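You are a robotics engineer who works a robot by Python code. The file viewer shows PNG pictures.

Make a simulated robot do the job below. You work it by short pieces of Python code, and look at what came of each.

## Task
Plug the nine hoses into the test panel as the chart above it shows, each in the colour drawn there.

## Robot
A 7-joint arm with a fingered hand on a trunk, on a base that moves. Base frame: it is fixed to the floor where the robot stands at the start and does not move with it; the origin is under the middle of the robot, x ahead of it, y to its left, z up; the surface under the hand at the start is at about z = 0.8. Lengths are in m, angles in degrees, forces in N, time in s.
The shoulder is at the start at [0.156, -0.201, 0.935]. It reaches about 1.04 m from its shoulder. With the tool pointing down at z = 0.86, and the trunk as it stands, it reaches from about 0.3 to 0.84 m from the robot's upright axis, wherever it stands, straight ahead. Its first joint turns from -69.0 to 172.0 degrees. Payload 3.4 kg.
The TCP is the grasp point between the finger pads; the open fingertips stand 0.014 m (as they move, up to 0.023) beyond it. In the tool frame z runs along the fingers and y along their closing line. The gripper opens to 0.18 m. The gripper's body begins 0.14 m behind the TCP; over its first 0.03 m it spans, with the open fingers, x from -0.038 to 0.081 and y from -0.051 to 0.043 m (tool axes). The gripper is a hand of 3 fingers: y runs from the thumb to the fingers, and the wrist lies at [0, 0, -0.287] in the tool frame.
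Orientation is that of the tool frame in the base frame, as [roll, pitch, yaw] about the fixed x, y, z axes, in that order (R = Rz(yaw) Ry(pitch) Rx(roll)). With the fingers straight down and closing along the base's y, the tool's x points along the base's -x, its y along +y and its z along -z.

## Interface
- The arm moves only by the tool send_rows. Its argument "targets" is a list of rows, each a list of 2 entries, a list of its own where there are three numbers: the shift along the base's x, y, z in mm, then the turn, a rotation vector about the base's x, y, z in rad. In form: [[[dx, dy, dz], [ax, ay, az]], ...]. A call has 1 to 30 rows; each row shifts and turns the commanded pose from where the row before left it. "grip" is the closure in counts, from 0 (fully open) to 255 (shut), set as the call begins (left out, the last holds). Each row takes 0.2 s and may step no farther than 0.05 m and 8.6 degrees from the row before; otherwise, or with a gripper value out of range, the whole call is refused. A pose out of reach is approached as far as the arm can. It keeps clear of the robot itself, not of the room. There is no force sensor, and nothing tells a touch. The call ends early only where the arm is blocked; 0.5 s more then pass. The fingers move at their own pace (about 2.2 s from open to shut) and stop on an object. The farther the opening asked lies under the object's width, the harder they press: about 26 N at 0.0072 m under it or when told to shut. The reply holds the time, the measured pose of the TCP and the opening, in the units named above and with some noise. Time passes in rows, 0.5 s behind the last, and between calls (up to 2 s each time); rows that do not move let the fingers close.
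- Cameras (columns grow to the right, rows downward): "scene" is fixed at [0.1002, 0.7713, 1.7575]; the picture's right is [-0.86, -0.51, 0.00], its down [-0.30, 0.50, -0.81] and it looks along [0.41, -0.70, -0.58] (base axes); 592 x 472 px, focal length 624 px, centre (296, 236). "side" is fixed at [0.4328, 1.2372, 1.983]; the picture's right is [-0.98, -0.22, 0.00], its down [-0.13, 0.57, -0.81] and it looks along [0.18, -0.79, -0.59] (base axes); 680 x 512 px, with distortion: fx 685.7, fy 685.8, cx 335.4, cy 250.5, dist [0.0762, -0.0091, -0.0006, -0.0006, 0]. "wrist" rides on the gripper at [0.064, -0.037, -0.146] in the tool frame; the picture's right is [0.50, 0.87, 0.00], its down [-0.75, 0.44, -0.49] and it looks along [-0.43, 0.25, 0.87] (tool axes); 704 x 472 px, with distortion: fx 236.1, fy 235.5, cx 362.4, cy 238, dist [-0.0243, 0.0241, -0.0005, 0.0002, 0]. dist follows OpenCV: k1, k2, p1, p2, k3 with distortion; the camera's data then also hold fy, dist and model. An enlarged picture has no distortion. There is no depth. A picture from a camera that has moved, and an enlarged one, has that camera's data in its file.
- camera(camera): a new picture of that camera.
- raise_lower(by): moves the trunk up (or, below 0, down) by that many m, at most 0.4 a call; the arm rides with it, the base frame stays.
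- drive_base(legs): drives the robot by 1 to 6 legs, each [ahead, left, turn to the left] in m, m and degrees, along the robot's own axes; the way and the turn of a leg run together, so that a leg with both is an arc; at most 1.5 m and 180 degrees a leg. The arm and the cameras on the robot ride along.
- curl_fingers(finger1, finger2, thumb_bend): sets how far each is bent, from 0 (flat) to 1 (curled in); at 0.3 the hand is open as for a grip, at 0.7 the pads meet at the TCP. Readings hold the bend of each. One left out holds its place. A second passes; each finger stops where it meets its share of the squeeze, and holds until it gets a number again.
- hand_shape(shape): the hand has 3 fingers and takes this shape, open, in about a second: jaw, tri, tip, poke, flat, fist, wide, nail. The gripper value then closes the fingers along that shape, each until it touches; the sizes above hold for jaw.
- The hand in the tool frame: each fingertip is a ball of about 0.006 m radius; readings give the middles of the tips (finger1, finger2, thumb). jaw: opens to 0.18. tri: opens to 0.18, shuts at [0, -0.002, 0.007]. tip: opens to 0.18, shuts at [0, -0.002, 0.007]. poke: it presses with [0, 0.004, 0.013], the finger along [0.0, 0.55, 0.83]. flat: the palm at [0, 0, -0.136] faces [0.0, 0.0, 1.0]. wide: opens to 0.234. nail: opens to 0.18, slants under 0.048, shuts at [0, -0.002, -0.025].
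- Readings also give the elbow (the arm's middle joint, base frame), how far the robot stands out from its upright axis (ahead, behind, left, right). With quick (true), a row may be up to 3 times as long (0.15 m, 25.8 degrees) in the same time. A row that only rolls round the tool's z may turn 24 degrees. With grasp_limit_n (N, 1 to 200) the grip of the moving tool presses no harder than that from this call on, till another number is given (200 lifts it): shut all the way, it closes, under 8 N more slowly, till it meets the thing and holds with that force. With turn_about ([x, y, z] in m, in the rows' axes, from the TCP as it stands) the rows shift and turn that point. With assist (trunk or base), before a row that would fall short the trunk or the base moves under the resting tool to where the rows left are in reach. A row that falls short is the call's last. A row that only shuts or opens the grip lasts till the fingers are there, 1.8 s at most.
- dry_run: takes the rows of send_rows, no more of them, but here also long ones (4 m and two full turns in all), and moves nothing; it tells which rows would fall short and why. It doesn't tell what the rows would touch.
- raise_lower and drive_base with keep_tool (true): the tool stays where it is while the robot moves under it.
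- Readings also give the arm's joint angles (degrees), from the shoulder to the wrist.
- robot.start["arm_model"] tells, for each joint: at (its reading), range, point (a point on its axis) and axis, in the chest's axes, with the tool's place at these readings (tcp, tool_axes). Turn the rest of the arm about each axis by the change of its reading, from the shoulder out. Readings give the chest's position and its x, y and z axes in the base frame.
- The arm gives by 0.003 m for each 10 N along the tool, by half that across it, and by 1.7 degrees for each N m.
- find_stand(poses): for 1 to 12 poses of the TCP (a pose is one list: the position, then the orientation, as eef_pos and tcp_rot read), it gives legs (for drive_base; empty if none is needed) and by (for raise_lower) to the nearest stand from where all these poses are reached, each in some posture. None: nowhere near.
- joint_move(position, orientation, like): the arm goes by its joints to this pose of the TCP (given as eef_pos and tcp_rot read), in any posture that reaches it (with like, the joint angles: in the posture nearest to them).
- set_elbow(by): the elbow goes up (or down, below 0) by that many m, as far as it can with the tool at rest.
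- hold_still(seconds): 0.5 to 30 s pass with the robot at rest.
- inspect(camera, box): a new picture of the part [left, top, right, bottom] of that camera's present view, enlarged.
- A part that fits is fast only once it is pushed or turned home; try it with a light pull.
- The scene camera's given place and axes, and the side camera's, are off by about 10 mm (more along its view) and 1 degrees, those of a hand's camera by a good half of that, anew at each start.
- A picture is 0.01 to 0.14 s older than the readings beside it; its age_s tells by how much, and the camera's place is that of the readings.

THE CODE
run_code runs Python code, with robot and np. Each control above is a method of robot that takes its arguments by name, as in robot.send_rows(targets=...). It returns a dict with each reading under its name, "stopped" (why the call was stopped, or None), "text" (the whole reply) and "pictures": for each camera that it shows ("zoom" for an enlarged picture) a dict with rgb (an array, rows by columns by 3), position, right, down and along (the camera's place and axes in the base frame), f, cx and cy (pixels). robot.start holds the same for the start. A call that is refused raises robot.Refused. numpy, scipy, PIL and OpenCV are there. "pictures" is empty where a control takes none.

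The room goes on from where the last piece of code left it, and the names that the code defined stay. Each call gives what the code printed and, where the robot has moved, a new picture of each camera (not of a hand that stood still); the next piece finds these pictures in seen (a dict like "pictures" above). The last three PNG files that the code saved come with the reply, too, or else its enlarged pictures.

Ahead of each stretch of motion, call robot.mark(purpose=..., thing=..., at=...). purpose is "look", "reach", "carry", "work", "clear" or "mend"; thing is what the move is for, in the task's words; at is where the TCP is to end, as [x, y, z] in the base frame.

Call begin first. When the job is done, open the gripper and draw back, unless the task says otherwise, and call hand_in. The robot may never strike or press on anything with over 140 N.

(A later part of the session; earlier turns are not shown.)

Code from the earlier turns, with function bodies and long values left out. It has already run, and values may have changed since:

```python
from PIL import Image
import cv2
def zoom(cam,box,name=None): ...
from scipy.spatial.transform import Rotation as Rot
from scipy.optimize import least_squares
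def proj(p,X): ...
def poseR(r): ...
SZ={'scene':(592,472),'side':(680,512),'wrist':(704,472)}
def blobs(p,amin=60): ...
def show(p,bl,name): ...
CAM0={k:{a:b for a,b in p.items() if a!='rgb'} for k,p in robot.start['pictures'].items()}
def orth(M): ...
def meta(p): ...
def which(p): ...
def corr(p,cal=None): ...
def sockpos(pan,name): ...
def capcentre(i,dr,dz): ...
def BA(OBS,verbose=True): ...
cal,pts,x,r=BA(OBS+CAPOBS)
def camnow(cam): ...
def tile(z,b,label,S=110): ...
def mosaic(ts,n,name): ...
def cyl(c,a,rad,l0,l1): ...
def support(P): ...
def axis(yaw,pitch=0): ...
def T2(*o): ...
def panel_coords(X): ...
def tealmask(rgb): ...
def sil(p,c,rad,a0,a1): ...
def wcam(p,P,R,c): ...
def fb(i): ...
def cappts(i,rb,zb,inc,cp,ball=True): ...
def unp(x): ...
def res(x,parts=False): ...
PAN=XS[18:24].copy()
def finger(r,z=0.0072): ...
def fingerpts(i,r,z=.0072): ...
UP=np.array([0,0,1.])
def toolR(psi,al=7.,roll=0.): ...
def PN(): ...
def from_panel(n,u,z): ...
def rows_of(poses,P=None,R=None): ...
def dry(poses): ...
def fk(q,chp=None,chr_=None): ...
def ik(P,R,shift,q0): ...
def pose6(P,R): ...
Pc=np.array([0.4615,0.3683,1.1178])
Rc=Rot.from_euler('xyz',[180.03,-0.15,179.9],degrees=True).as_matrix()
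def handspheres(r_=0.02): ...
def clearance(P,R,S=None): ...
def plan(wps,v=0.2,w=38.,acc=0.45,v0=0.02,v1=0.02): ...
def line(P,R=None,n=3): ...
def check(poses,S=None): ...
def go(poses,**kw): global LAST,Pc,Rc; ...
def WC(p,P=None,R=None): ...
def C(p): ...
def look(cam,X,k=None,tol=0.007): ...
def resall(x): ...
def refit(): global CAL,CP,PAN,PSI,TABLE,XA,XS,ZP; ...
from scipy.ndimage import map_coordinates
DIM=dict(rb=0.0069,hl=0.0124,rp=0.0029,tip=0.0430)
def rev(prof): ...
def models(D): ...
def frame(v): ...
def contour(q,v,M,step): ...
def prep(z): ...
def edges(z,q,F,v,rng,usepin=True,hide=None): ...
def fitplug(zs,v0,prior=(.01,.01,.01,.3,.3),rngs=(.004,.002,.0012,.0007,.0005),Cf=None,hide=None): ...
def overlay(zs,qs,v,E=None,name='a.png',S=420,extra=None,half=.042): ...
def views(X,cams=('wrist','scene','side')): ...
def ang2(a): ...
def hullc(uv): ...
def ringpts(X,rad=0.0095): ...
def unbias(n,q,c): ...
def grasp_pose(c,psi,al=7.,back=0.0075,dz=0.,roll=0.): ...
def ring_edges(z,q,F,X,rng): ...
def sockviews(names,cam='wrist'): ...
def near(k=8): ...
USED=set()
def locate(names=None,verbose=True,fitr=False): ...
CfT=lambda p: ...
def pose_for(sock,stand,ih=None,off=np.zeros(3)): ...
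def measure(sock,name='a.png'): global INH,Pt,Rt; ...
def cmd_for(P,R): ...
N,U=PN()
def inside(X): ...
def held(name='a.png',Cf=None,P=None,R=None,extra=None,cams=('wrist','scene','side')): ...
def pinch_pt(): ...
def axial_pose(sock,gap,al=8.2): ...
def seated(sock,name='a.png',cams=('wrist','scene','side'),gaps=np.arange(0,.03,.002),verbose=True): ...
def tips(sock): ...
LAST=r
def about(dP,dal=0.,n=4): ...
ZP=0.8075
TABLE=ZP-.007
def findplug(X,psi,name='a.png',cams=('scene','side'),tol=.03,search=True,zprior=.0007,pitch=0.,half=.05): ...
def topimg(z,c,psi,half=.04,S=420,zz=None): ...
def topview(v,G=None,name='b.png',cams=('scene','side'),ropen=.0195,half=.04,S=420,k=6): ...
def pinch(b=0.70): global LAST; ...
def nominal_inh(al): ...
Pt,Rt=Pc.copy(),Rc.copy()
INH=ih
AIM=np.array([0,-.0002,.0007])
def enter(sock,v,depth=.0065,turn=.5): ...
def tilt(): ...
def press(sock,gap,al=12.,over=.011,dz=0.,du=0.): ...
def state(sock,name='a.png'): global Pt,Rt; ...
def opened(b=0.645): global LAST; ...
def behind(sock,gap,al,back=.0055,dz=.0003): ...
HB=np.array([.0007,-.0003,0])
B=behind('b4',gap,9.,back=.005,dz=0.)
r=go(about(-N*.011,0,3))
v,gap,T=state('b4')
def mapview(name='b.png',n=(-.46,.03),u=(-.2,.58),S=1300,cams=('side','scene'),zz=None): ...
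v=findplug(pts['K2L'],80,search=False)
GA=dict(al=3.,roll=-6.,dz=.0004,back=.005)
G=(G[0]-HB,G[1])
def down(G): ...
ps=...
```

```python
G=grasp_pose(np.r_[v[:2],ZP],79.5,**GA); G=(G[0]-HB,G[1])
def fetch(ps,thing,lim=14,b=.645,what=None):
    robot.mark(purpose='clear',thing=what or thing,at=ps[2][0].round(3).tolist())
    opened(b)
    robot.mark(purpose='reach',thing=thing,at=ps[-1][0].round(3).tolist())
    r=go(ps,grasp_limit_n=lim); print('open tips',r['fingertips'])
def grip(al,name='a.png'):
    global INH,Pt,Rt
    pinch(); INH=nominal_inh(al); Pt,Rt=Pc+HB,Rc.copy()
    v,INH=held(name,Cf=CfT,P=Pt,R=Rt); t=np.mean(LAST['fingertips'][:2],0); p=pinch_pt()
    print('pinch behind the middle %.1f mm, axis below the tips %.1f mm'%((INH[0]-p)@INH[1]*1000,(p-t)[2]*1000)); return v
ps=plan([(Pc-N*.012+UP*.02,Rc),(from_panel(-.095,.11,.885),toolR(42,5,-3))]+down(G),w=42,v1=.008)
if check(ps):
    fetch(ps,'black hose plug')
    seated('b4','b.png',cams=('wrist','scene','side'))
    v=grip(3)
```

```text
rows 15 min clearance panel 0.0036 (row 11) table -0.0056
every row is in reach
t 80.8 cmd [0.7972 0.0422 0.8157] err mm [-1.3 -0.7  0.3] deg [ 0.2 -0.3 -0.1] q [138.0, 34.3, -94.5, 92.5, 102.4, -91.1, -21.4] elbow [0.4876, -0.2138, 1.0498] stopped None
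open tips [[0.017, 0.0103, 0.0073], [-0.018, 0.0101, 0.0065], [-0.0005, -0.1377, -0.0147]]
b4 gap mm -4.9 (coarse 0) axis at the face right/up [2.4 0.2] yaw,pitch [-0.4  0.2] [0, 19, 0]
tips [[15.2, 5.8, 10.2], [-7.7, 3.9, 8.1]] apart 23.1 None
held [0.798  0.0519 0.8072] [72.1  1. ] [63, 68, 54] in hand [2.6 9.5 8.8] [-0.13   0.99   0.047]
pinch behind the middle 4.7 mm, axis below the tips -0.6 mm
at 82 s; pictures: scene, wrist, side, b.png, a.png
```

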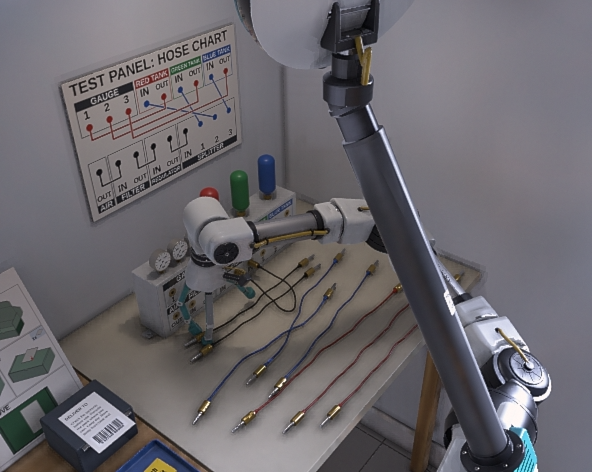

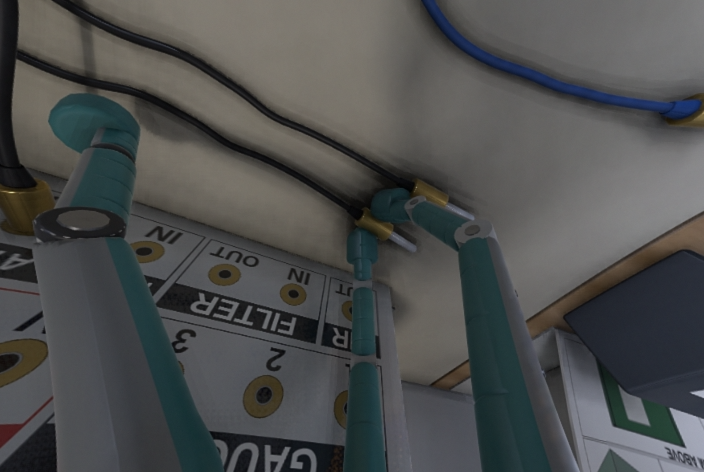

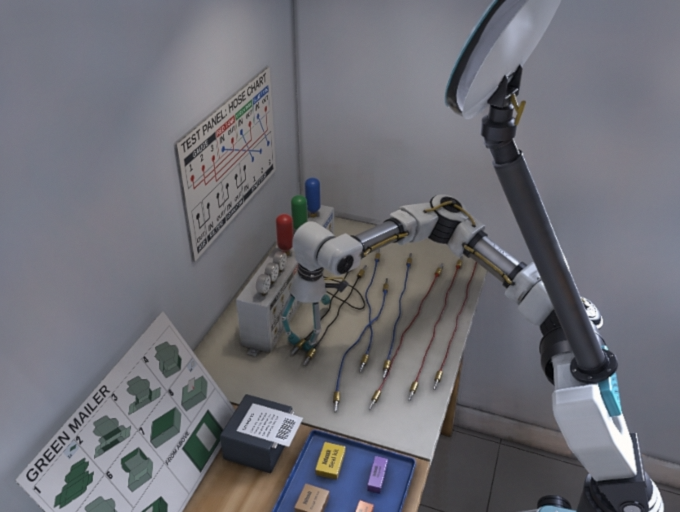

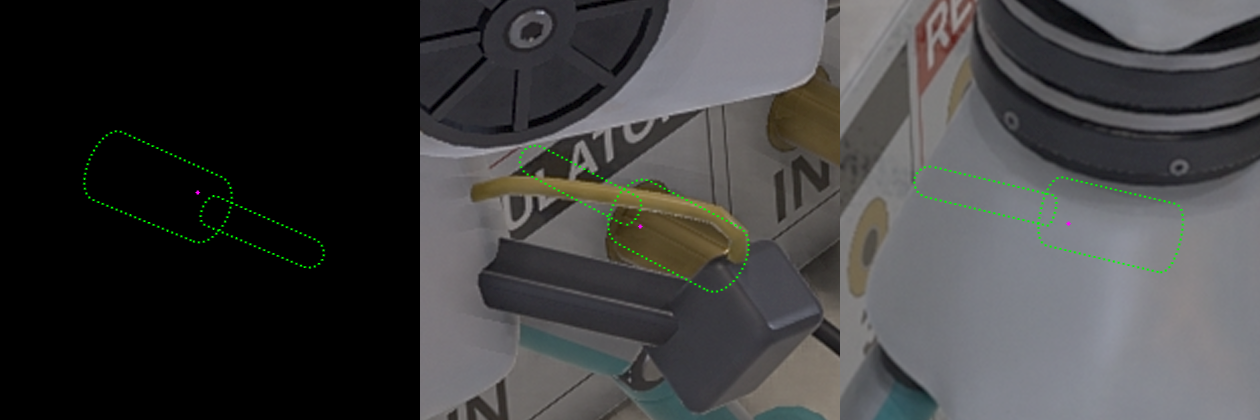

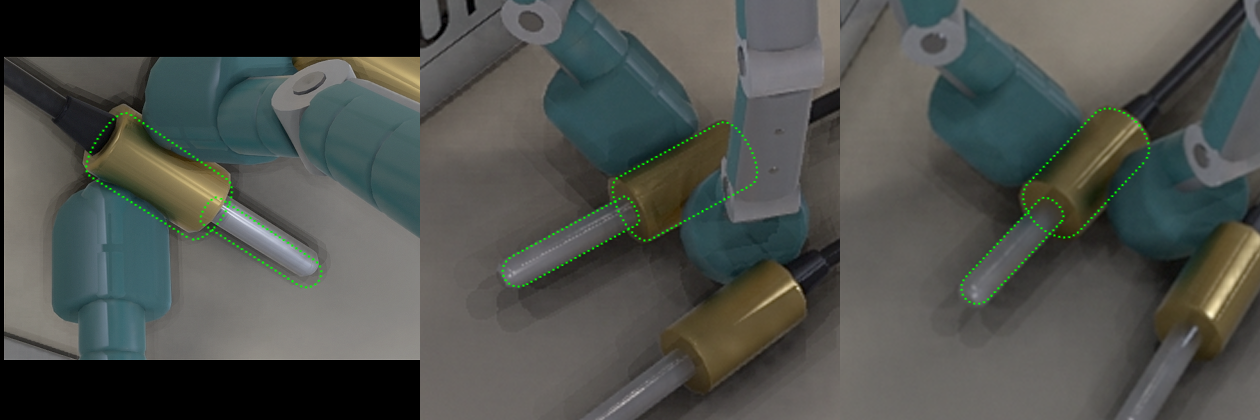

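```python
def guess(yaw=0.):
    "in-hand pose expected once the plug hangs free"
    c,a=INH; p=pinch_pt(); L=(c-p)@a; b=np.array([np.sin(np.radians(yaw)),np.cos(np.radians(yaw)),a[2]]); b/=np.linalg.norm(b)
    return np.array([p[0]*.5,p[1]+.0007,p[2]+.0005])+b*L,b
def prepose(sock,yaw=0.,stand=.010):
    P_,R_=pose_for(sock,stand,ih=guess(yaw),off=UP*AIM[2]); return P_-HB,R_
P_,R_=prepose('b2',0)
robot.mark(purpose='carry',thing='black hose plug',at=P_.round(3).tolist())
ps=plan([(Pc+UP*.016-N*.003,Rc),(from_panel(-.088,.06,.852),toolR(35,3,-2)),(P_-N*.010,R_),(P_,R_)],v=.14,w=36,v0=.015,acc=.25)
if check(ps):
    r=go(ps); print(r['fingertips']); INH=guess(0)
    v=measure('b2')
```

```text
rows 16 min clearance panel 0.0051 (row 0) table 0.0023
every row is in reach
t 86.0 cmd [ 0.7844 -0.0335  0.8512] err mm [-0.1 -0.9  1.9] deg [-0.4  0.1  0.3] q [146.8, 37.2, -102.1, 87.9, 109.8, -95.6, 55.7] elbow [0.4651, -0.2303, 1.0876] stopped None
[[0.0177, 0.0047, 0.0123], [-0.0055, 0.0041, 0.0072], [-0.0005, -0.1377, -0.0147]]
hand off by [-0.3 -0.5  1.2] [-0.52 -0.08  0.35] [('t1', 48), ('t2', 23), ('t0', 48), ('t3', 48), ('b1', 39), ('b2', 48), ('b0', 48), ('b3', 48), ('t4', 14)] res mm 0.04 
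held [ 0.7946 -0.0292  0.8411] [-3.1  2.8] [100, 29, 42] in hand [ 5.9  9.3 11.7] [ 0.055  0.998 -0.   ]
tip in/right/up mm [-11.9  -6.6   1.5] yaw,pitch [3.5 2.8]
at 86 s; pictures: scene, wrist, side, a.png
```

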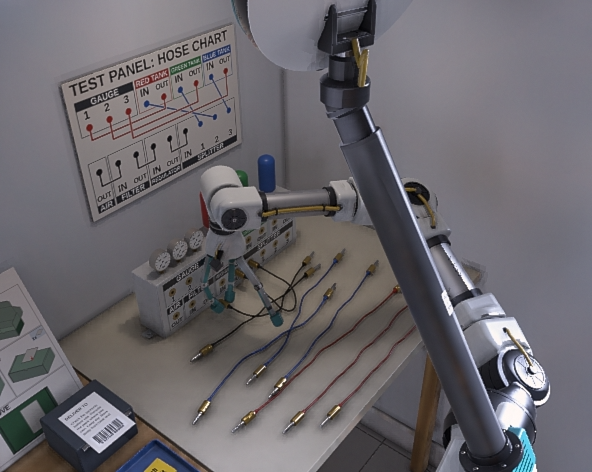

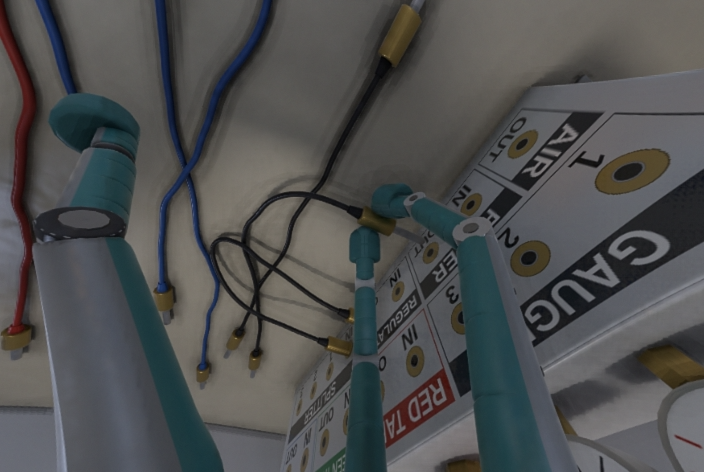

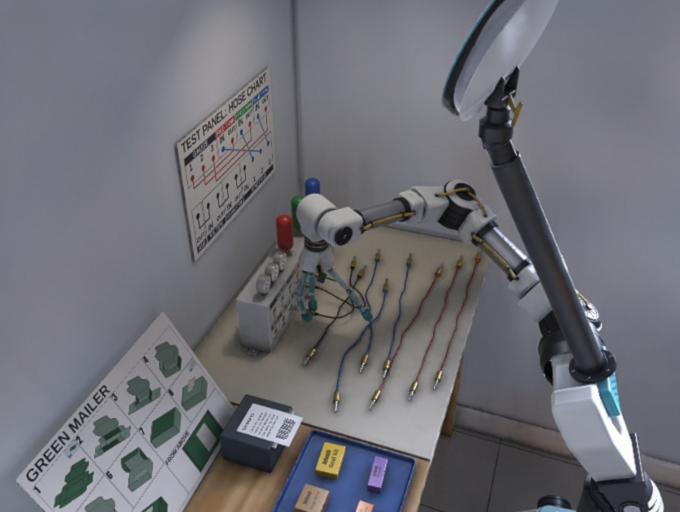

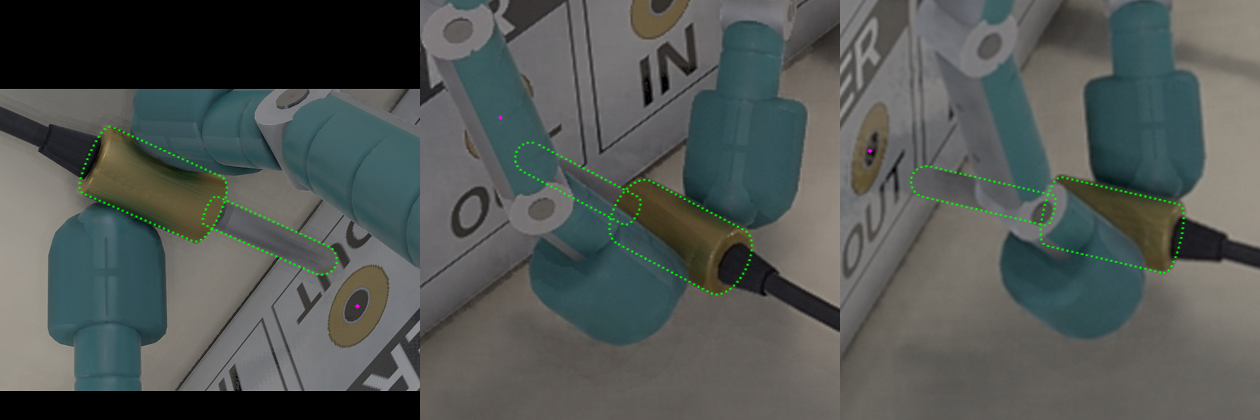

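```python
robot.mark(purpose='work',thing='black hose plug',at=(Pc+N*.02).round(3).tolist())
ps=enter('b2',v,depth=.0065); print(len(ps))
r=go(ps); print(r['fingertips'])
v=measure('b2'); T=tips('b2')
```

```text
7
t 88.0 cmd [ 0.8023 -0.0391  0.8527] err mm [ 0.3 -1.6  0.6] deg [-0.2 -0.3  0.2] q [146.3, 34.5, -103.0, 81.3, 110.7, -96.5, 53.4] elbow [0.4729, -0.2141, 1.0883] stopped None
[[0.0177, 0.0047, 0.0123], [-0.0055, 0.0041, 0.0072], [-0.0005, -0.1377, -0.0147]]
hand off by [ 0.3 -0.8  0.7] [-0.41 -0.29  0.38] [('t1', 33), ('t2', 48), ('t0', 48), ('t3', 48), ('b1', 48), ('b2', 41), ('b0', 48), ('b3', 48)] res mm 0.04 
held [ 0.8128 -0.0354  0.8421] [-6.2  0. ] [74, 31, 28] in hand [ 6.   9.1 11.5] [0.033 0.999 0.028]
tip in/right/up mm [ 7.  -0.4  0.4] yaw,pitch [0.5 0. ]
tips from the socket [[-39.4, -11.8, -0.7], [-40.7, 11.3, 4.6]]
at 88 s; pictures: scene, wrist, side, a.png
```

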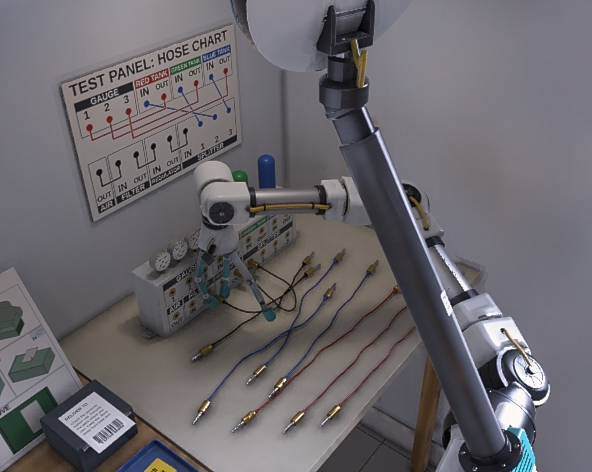

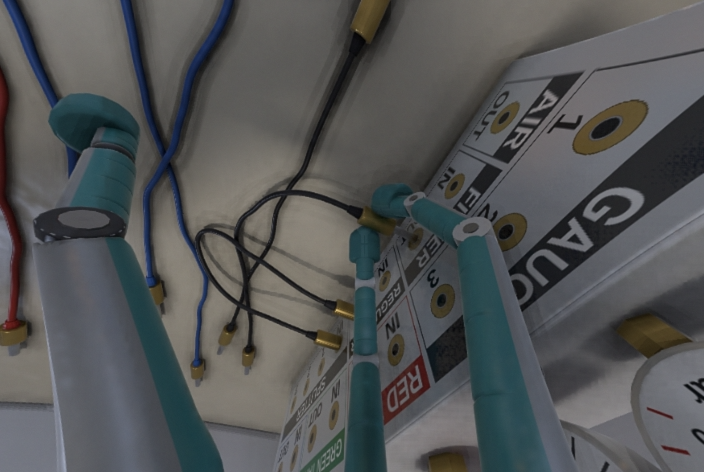

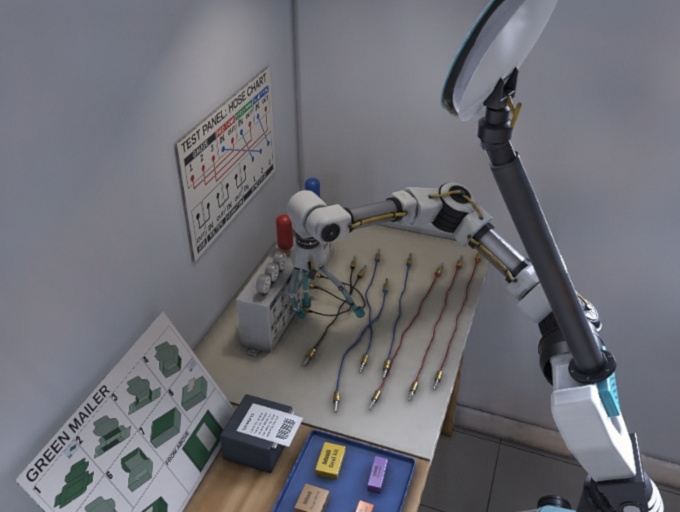

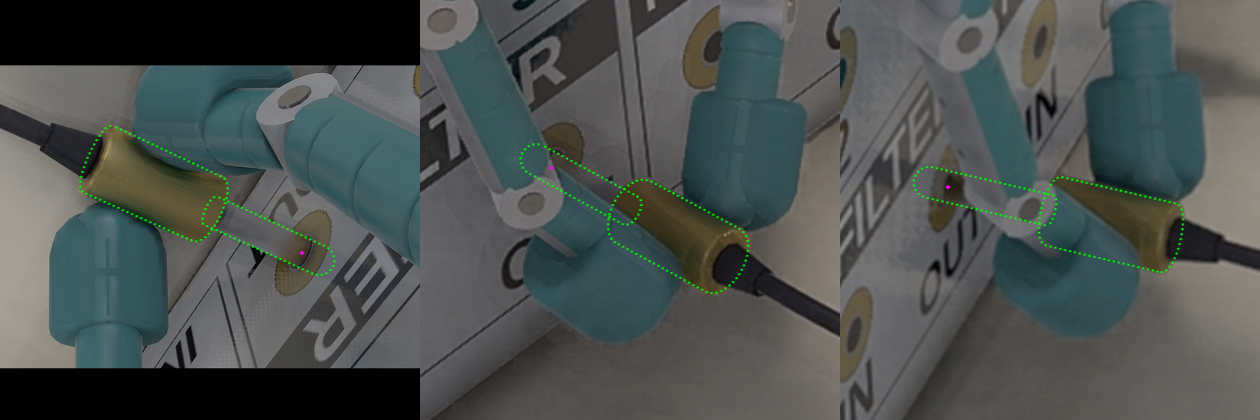

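```python
def bend_for(x): return float(np.clip(.3+.4*(.096-x/.866)/.089,.55,.7))
def letgo(half=.0172):
    global LAST
    xc=np.mean(LAST['fingertips'][:2],0)[0]
    LAST=robot.curl_fingers(finger1=round(bend_for(half+max(0,xc)),3),finger2=round(bend_for(half+max(0,-xc)),3))
def regrip(sock,gap,al=8.):
    letgo(); B=behind(sock,gap,al,back=.005,dz=-.0012)
    go(plan([B],v=.06,w=20,acc=.25),grasp_limit_n=200); pinch(.71)
def home(sock,gap,over=.010,name='a.png'):
    global Pt,Rt
    Pt,Rt=locate(); T=tips(sock); m=T.mean(0); N,U=PN()
    if not(m[0]<-(gap+.026+.002) and abs(T[0,1]-T[1,1])<.017 and abs(m[2])<.004): print('NOT ON THE BOOT'); state(sock); return None
    d=gap+over; r=go(about(N*d-U*m[1]*.5-UP*np.clip(m[2]-.0003,-.0015,.0015)*.7,0,int(np.ceil(d/.004)))); print(r['fingertips'][:2])
    return state(sock,name)
r=go(line(Pc+N*.004,n=1)); v,gap,T=state('b2','b.png')
regrip('b2',gap); out=home('b2',gap)
```

```text
t 88.5 cmd [ 0.8063 -0.0396  0.8527] err mm [-1.2 -1.1  1.1] deg [-0.5 -0.1  0.3] q [146.1, 34.2, -103.0, 80.4, 110.5, -96.6, 52.9] elbow [0.4746, -0.2144, 1.0857] stopped None
hand off by [-0.8 -0.9  0.1] [-0.42 -0.24  0.39] [('t1', 31), ('t2', 48), ('t0', 48), ('t3', 48), ('b1', 48), ('b2', 38), ('b0', 48), ('b3', 48)] res mm 0.04 
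b2 gap mm 20.5 (coarse 20) axis at the face right/up [0.1 0.2] yaw,pitch [ 0.3 -0.2] [72, 28, 24]
tips from the socket [[-36.8, -10.7, -0.8], [-37.8, 11.5, 4.0]]
t 90.6 cmd [ 0.7904 -0.0326  0.8483] err mm [0.1 0.1 1.2] deg [-0.3  0.1  0.2] q [147.7, 39.4, -103.1, 93.5, 106.0, -91.3, 58.6] elbow [0.4517, -0.2419, 1.0834] stopped None
tips [[4.8, 2.3, 7.0], [-7.0, 2.6, 6.7]] apart 11.8 None
hand off by [-0.1 -0.8  0.4] [-0.25  0.13  0.16] [('t1', 48), ('t2', 23), ('t0', 48), ('b1', 48), ('t3', 48), ('b2', 32), ('b0', 48), ('b3', 48), ('t4', 17)] res mm 0.04 
tips from the socket [[-54.6, -4.2, 0.3], [-54.3, 7.6, 0.7]]
t 94.8 cmd [ 0.8208 -0.0352  0.8481] err mm [-4.1  0.8  4.4] deg [-0.2  0.6  0.2] q [146.3, 36.0, -103.4, 85.7, 106.1, -91.7, 54.1] elbow [0.4689, -0.2245, 1.0852] stopped None
[[0.0061, -0.0038, 0.0063], [-0.0081, -0.0037, 0.005]]
hand off by [-4.8  0.   2.6] [-0.28  0.58  0.23] [('t1', 22), ('t2', 48), ('t0', 48), ('b1', 48), ('t3', 48), ('b2', 26), ('b0', 48), ('b3', 26), ('t4', 20)] res mm 0.03 
b2 gap mm 4.7 (coarse 2) axis at the face right/up [-0.4  0.4] yaw,pitch [1.4 1.9] [33, 16, 7]
tips from the socket [[-35.1, -6.6, 2.3], [-35.1, 7.6, 3.7]]
at 95 s; pictures: scene, wrist, side, b.png, a.png
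```

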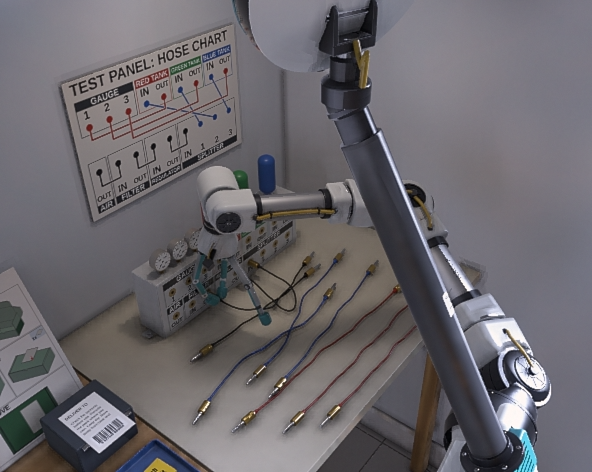

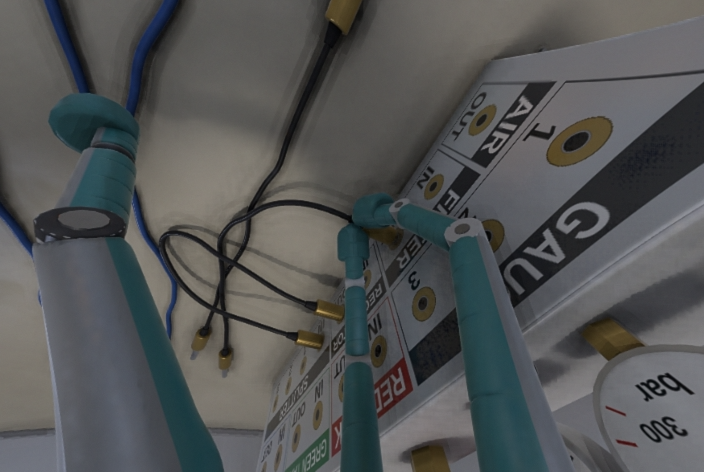

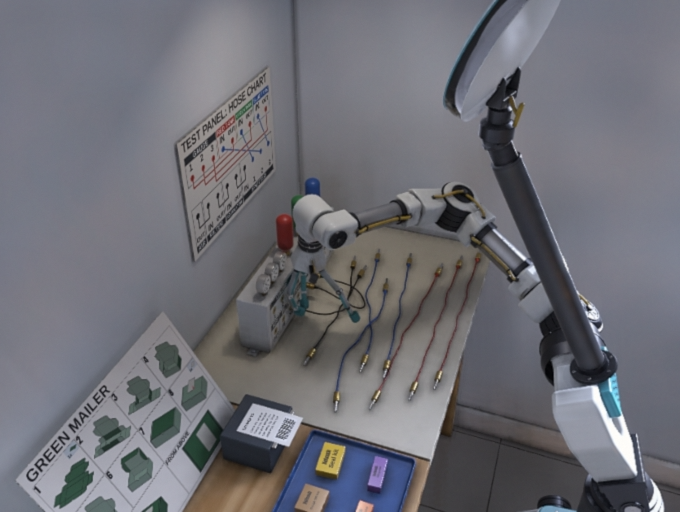

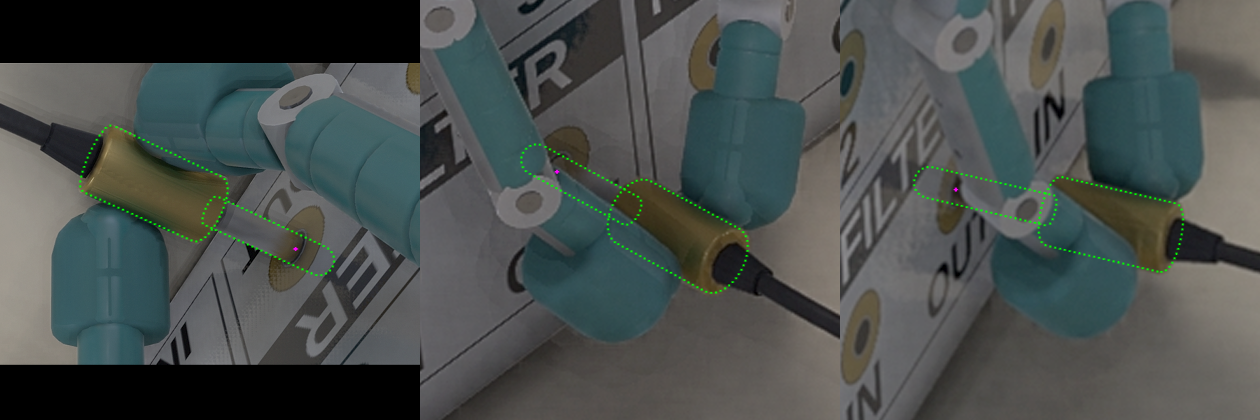

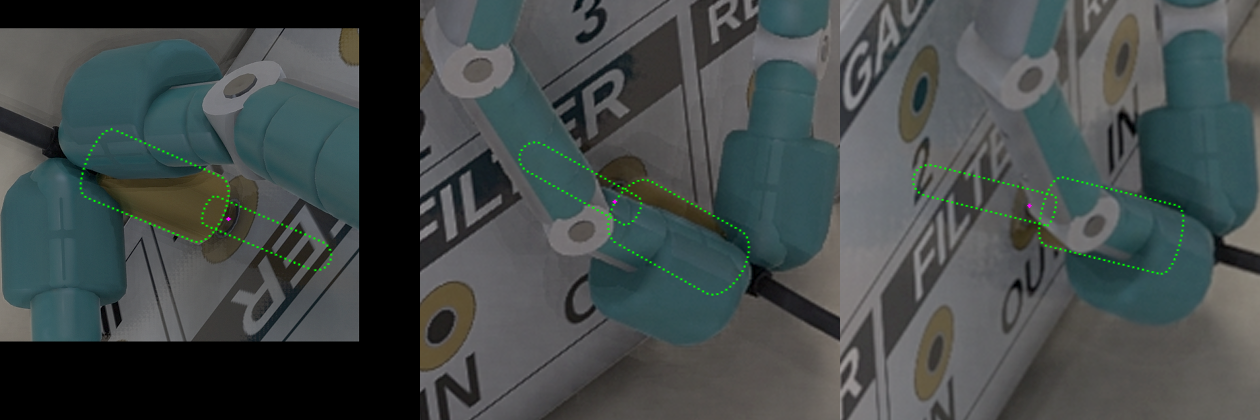

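```python
r=go(about(N*.007-UP*.001,0,2)); print(r['fingertips'][:2])
v,gap,T=state('b2')
seated('b4','b.png'); seated('b5','c.png');
```

```text
t 95.7 cmd [ 0.8277 -0.0361  0.8471] err mm [-7.4  0.2  4.6] deg [-0.4  0.8  0.2] q [145.8, 35.2, -103.2, 83.8, 106.0, -91.9, 53.2] elbow [0.4749, -0.218, 1.085] stopped None
time_s: 95.7
eef_pos: [0.8203, -0.0359, 0.8517]
tcp_rot: [172.7, 0.5, 83.5]
gripper_width: 0.1198
shape: fingers
bend: [0.71, 0.71, 0.05]
fingertips: [[0.0053, -0.0049, 0.0055], [-0.0078, -0.0054, 0.0066], [-0.0005, -0.1377, -0.0147]]
joint angles: [145.8, 35.2, -103.2, 83.8, 106.0, -91.9, 53.2]
elbow: [0.4749, -0.218, 1.085]
joints allow a turn about the tool's z of: [120.0, -220.0]
trunk travel left (down, up): [-0.05, 0.492]
robot x, y, heading: [0.0225, 0.1772, -0.0]
stands out: [0.832, 0.266, 0.264, 0.48]
chest position: [0.1607, 0.176, 0.9417]
chest axes: [[0.8846, 0.0009, -0.4663], [0.0005, 1.0, 0.0027], [0.4663, -0.0026, 0.8846]]
Traceback (most recent call last):
  File "code66", line 2, in <module>
    r=go(about(N*.007-UP*.001,0,2)); print(r['fingertips'][:2])
  File "code24", line 45, in go
    if r['stopped'] or np.linalg.norm(e)>0.008: print(r['text']); raise RuntimeError('did not arrive')
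                                                                  ^^^^^^^^^^^^^^^^^^^^^^^^^^^^^^^^^^^^
RuntimeError: did not arrive
at 96 s; pictures: scene, wrist, side
```

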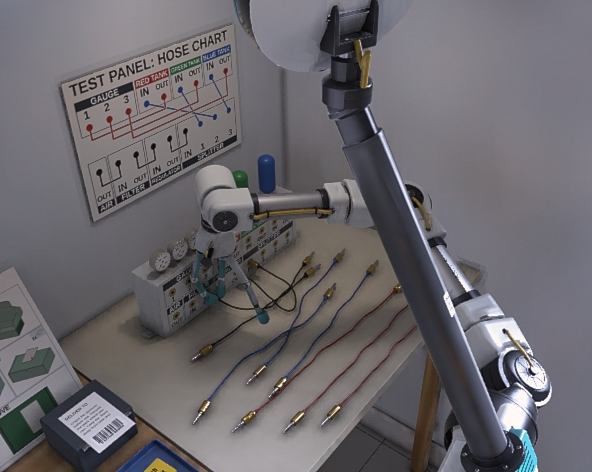

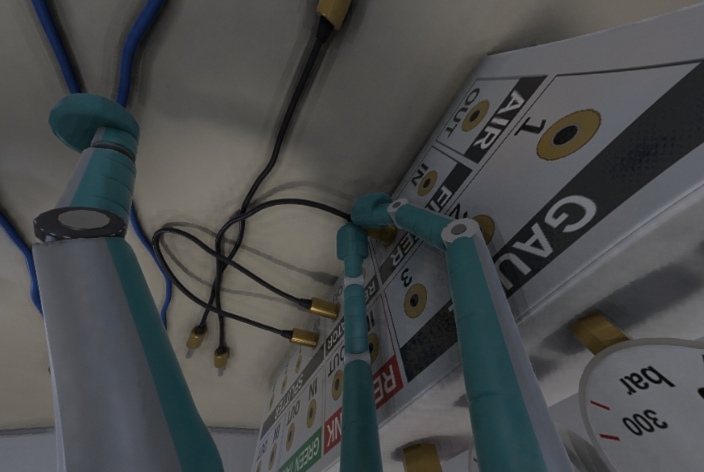

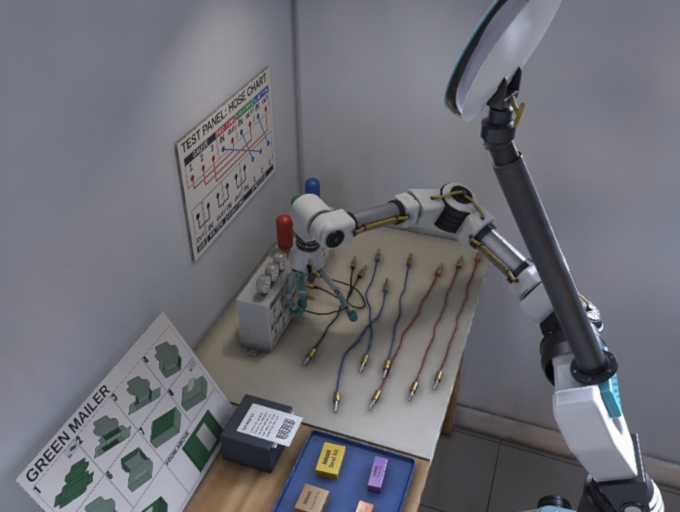

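```python
def go(poses,tol=.008,**kw):
    global Pc,Rc,LAST
    for i in range(0,len(poses),30):
        part=poses[i:i+30]; r=robot.send_rows(targets=rows_of(part),**kw); LAST=r; Pc,Rc=part[-1][0].copy(),part[-1][1].copy()
        e=np.array(r['eef_pos'])-Pc; er=np.degrees(Rot.from_matrix(poseR(r)@Rc.T).as_rotvec())
        print('t',r['time_s'],'cmd',Pc.round(4),'err mm',(e*1000).round(1),'deg',er.round(1),'q',np.round(r['joint angles']).astype(int).tolist(),'elbow',np.round(r['elbow'],2).tolist(),r['stopped'] or '')
        if r['stopped'] or np.linalg.norm(e)>tol: print(r['text']); raise RuntimeError('did not arrive')
    return r
def locate(names=None,verbose=True):
    V=sockviews(names or [n for n in near(10) if n not in USED]); x=np.zeros(6); e=np.array(LAST['eef_pos'])-Pc
    x0=np.r_[HB,0,0,0] if np.linalg.norm(e)<.003 else np.r_[e,Rot.from_matrix(poseR(LAST)@Rc.T).as_rotvec()]; x=x0.copy()
    pose=lambda x:(Pc+x[:3],Rot.from_rotvec(x[3:6]).as_matrix()@Rc); A=[]
    if not V: return pose(x)
    for rng in(.003,.0015,.0007,.0005):
        A=[]
        for n,z,F in V:
            X=sockpos(PAN,n); es,ppm=ring_edges(z,WC(z,*pose(x)),F,X,rng)
            if len(es)>=14: A.append((n,z,X,*[np.array([e[k] for e in es]) for k in range(3)],ppm))
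        def f(x): return np.concatenate([((proj(WC(z,*pose(x)),P3)-e)*nn).sum(1)/ppm/.0003 for n,z,X,P3,e,nn,ppm in A]+[(x-x0)[:3]/.0015,(x-x0)[3:6]/.003])
        s=least_squares(f,x,loss='soft_l1',x_scale=.001); x=s.x
    if verbose: print('hand off by',(x[:3]*1000).round(1),np.degrees(x[3:6]).round(2),len(A),'rings, res mm',(np.median(np.abs(s.fun[:-6]))*.3).round(2) if A else None)
    return pose(x)
v,gap,T=state('b2')
seated('b4','b.png'); seated('b5','c.png');
```

```text
hand off by [-6.4  0.5  4.5] [-0.32  0.72  0.26] 8 rings, res mm 0.04
b2 gap mm -0.1 (coarse 0) axis at the face right/up [-0.2 -0.1] yaw,pitch [0.4 0.7] [20, 11, 2]
tips from the socket [[-31.0, -6.1, 3.8], [-31.3, 7.0, 2.8]]
b4 gap mm 1.5 (coarse 2) axis at the face right/up [-2.6  2.2] yaw,pitch [-3.3 -2.2] [74, 9, 40]
b5 gap mm -0.1 (coarse 2) axis at the face right/up [ 0.8 -0.6] yaw,pitch [-0.8 -0.7] [65, 39, 18]
at 96 s; pictures: a.png, b.png, c.png
```

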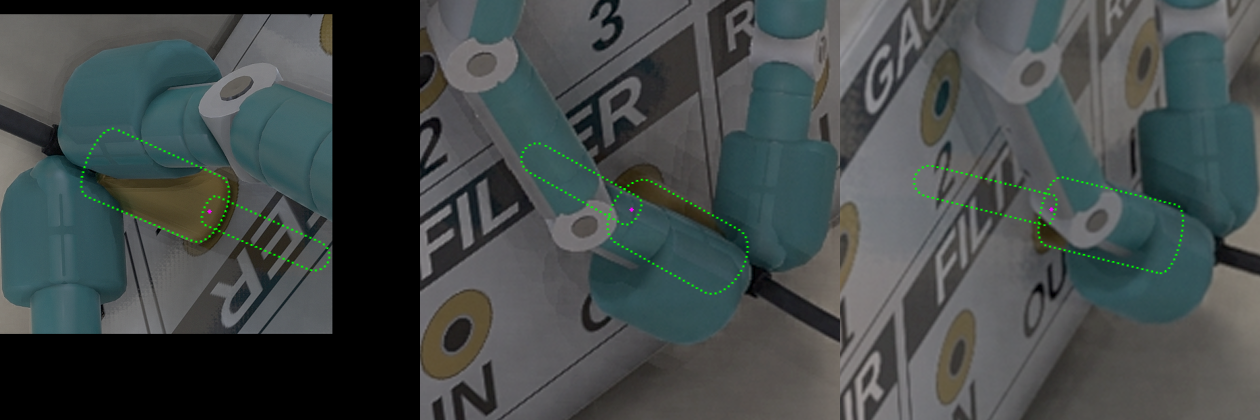

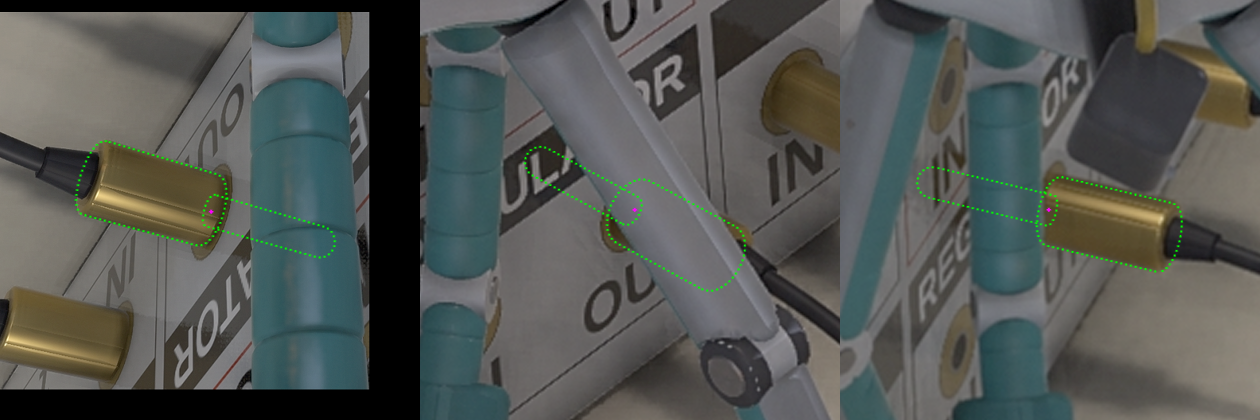

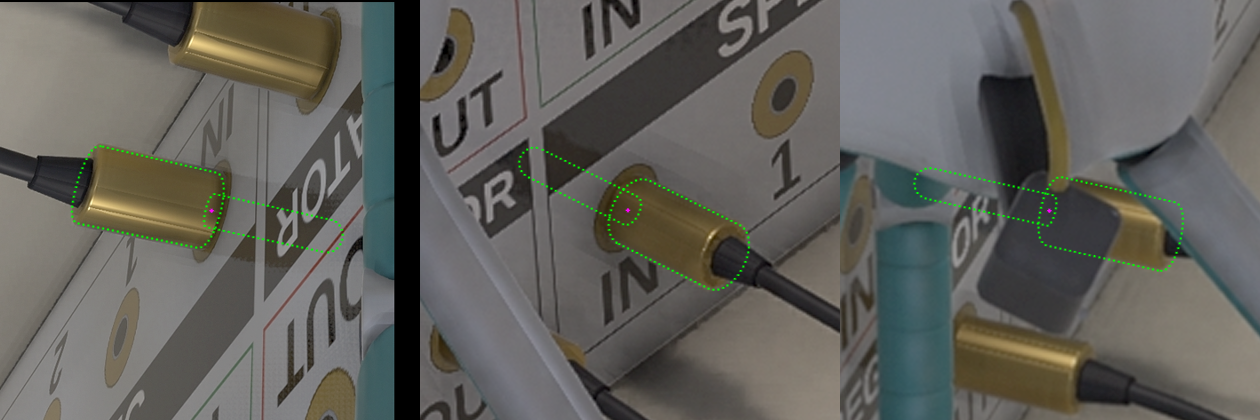

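```python
def gapfit(sock,cams=('wrist','scene','side'),name=None):
    "gap between body and panel, per camera, with the plug on the socket's axis"
    X=sockpos(PAN,sock)+PN()[1]*AIM[1]+UP*AIM[2]; N,U=PN(); zs=views(X-N*.02,cams); out=[]
    for z in zs:
        q=CfT(z); F=prep(z); gs=np.arange(-.002,.012,.00025); sc=[]
        for g in gs:
            v=np.r_[X-N*(g+DIM['hl']),PAN[3],0]; M,uv,nr,_=contour(q,v,models(DIM)[0],2.); H,W=F['br'].shape
            k=(M[:,0]<-DIM['hl']+.0008)&(np.hypot(*((uv-proj(q,v[:3]-N*.016)[0]).T))>q['f']/((X-q['position'])@q['along'])*.0045)&(uv[:,0]>4)&(uv[:,0]<W-5)&(uv[:,1]>4)&(uv[:,1]<H-5)
            if k.sum()<3: sc.append(0); continue
            a=uv[k]-1.5*nr[k]; b=uv[k]+1.5*nr[k]; ok=F['teal'][b[:,1].astype(int),b[:,0].astype(int)]>3
            sc.append((np.clip(map_coordinates(F['br'],a.T[::-1],order=1)-map_coordinates(F['br'],b.T[::-1],order=1),0,None)*ok).mean())
        j=int(np.argmax(sc)); out.append((round(gs[j]*1000,1),round(sc[j],2)))
    if name: overlay(zs,[CfT(z) for z in zs],np.r_[X-N*DIM['hl'],PAN[3],0],None,name)
    print(sock,'gap mm, score',dict(zip(cams,out))); return out
def tug(sock,extra=.003):
    "from the pressed state back through neutral into a light pull"
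    global Pt,Rt
    N,U=PN(); d=-(Pt-Pc-HB)@N+(.0023-np.mean(LAST['fingertips'][:2],0)[1])+extra; T0=tips(sock)
    r=go(about(-N*d,0,int(np.ceil(d/.005))),tol=.015); Pt,Rt=locate(); T=tips(sock); print('eased %.1f mm, tips moved %.1f mm'%(d*1000,(T-T0).mean(0)[0]*1000),r['fingertips'][:2])
tug('b2'); USED.add('b2')
gapfit('b4',name='b.png'); gapfit('b5'); gapfit('b2',name='a.png')
mapview('c.png',n=(-.3,.02),u=(-.1,.52),S=900)
```

```text
tips from the socket [[-31.0, -6.1, 3.8], [-31.3, 7.0, 2.8]]
t 96.8 cmd [ 0.8103 -0.034   0.8471] err mm [-0.6 -0.4  5.5] deg [-0.3  0.   0.1] q [147, 37, -103, 88, 106, -92, 56] elbow [0.47, -0.23, 1.08] 
hand off by [-0.2 -0.5  4.5] [-0.27 -0.    0.18] 9 rings, res mm 0.04
tips from the socket [[-31.3, -6.6, 3.0], [-30.8, 6.0, 3.2]]
eased 17.6 mm, tips moved 0.1 mm [[0.0061, 0.0058, 0.0078], [-0.0065, 0.0063, 0.0078]]
b4 gap mm, score {'wrist': (np.float64(0.3), np.float32(0.05)), 'scene': (np.float64(11.8), np.float32(0.0)), 'side': (np.float64(-0.2), np.float32(0.13))}
b5 gap mm, score {'wrist': (np.float64(0.3), np.float32(0.06)), 'scene': (np.float64(0.0), np.float32(0.21)), 'side': (np.float64(-0.2), np.float32(0.06))}
b2 gap mm, score {'wrist': (np.float64(11.8), np.float32(0.0)), 'scene': (np.float64(10.0), np.float32(0.0)), 'side': (np.float64(-2.0), np.float32(0.0))}
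at 97 s; pictures: scene, wrist, side, b.png, a.png, c.png
```

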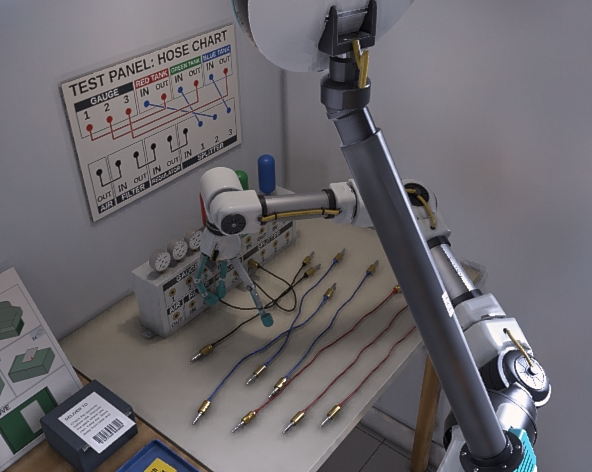

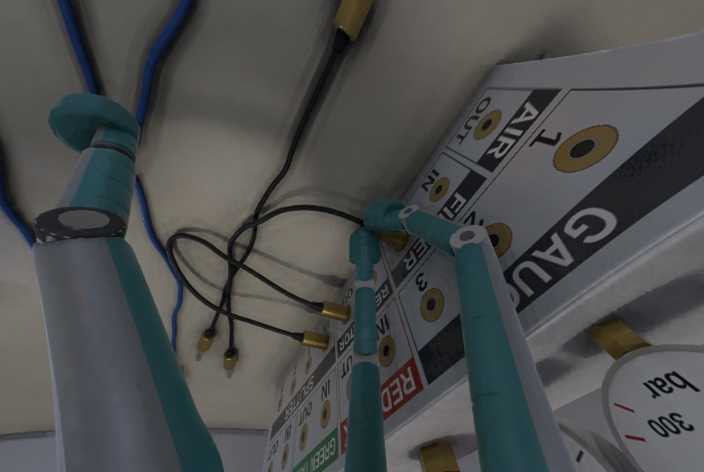

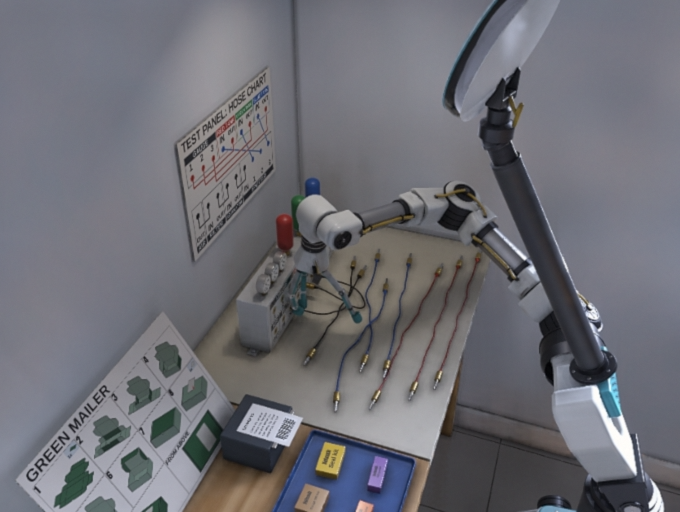

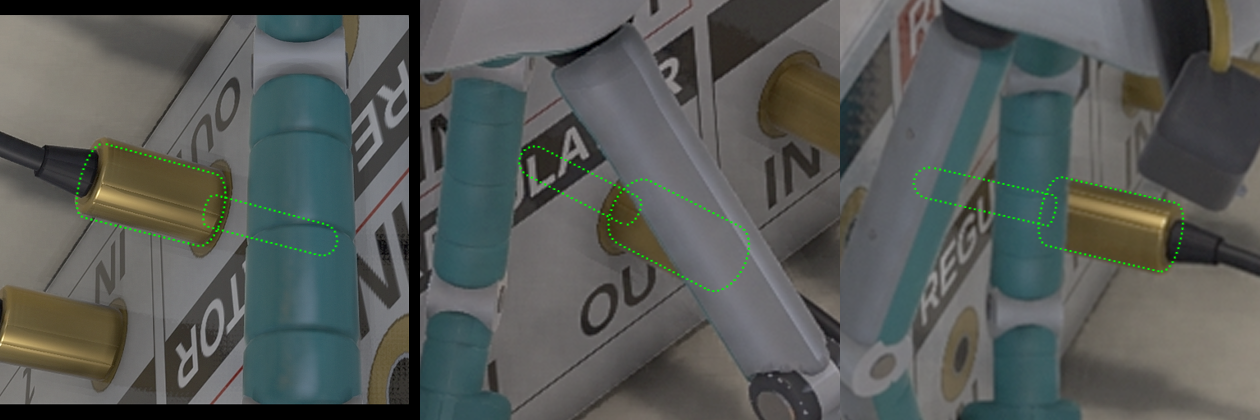

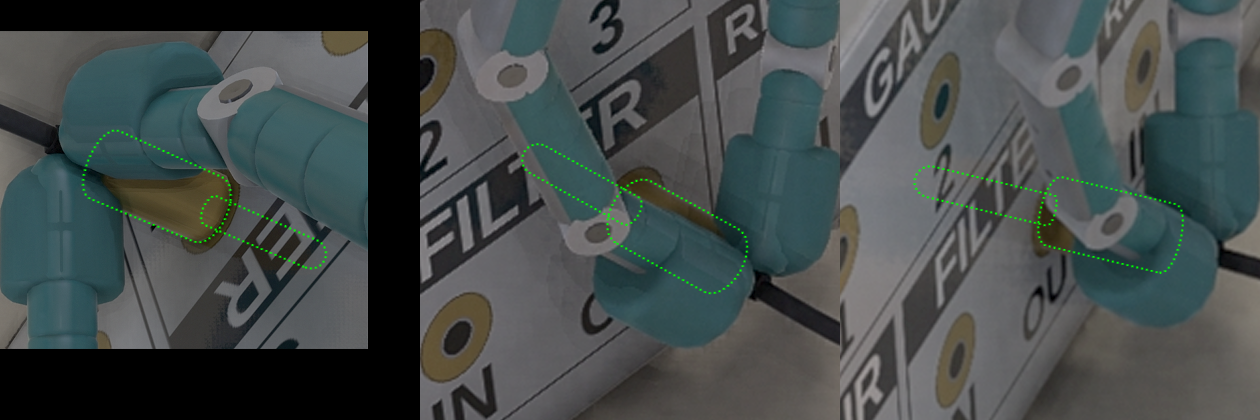

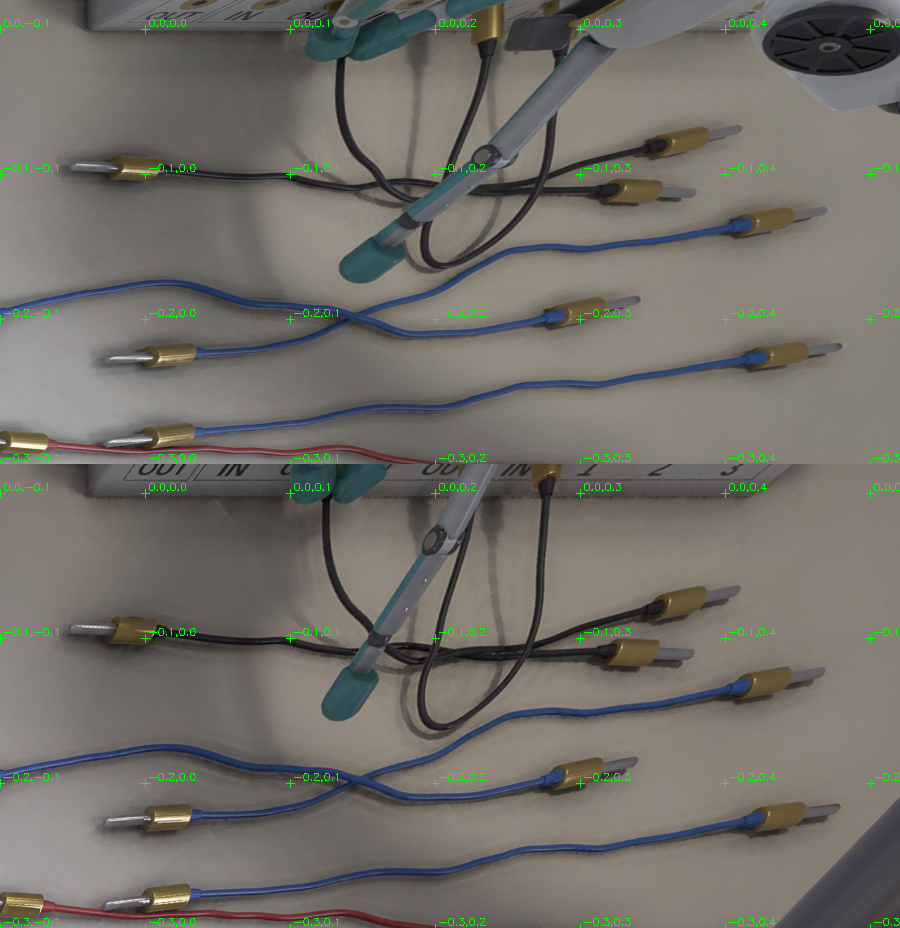

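```python
v=findplug(from_panel(-.076,.365,ZP),-85,tol=.02); PV=v.copy()
GA=dict(al=2.,roll=4.,dz=.0008,back=.005)
def G_of(v,**GA):
    G=grasp_pose(np.r_[v[:2],ZP],np.degrees(v[3]),**GA); return G[0]-HB,G[1]
G=G_of(v,**GA)
ps=plan([(Pc-N*.012+UP*.024,Rc),(from_panel(-.10,.25,.895),toolR(-55,4,2)),(G[0]+UP*.05-N*.006-U*.012,G[1])]+down(G),w=42,v1=.008)
check(ps); print([round(float(clearance(*p)[0]),4) for p in ps])
topview(v,G,half=.17,k=3,S=520)
```

```text
plug [ 0.7385 -0.2941  0.8085] panel [-0.079  0.362] yaw,pitch [-84.9   0.6] [72, 57]
rows 14 min clearance panel 0.0130 (row 0) table -0.0045
every row is in reach
[0.013, 0.0226, 0.0299, 0.0367, 0.0416, 0.0437, 0.0422, 0.0378, 0.0327, 0.0283, 0.0272, 0.0212, 0.0212, 0.0212]
at 97 s; pictures: scene, wrist, side, a.png, b.png
```

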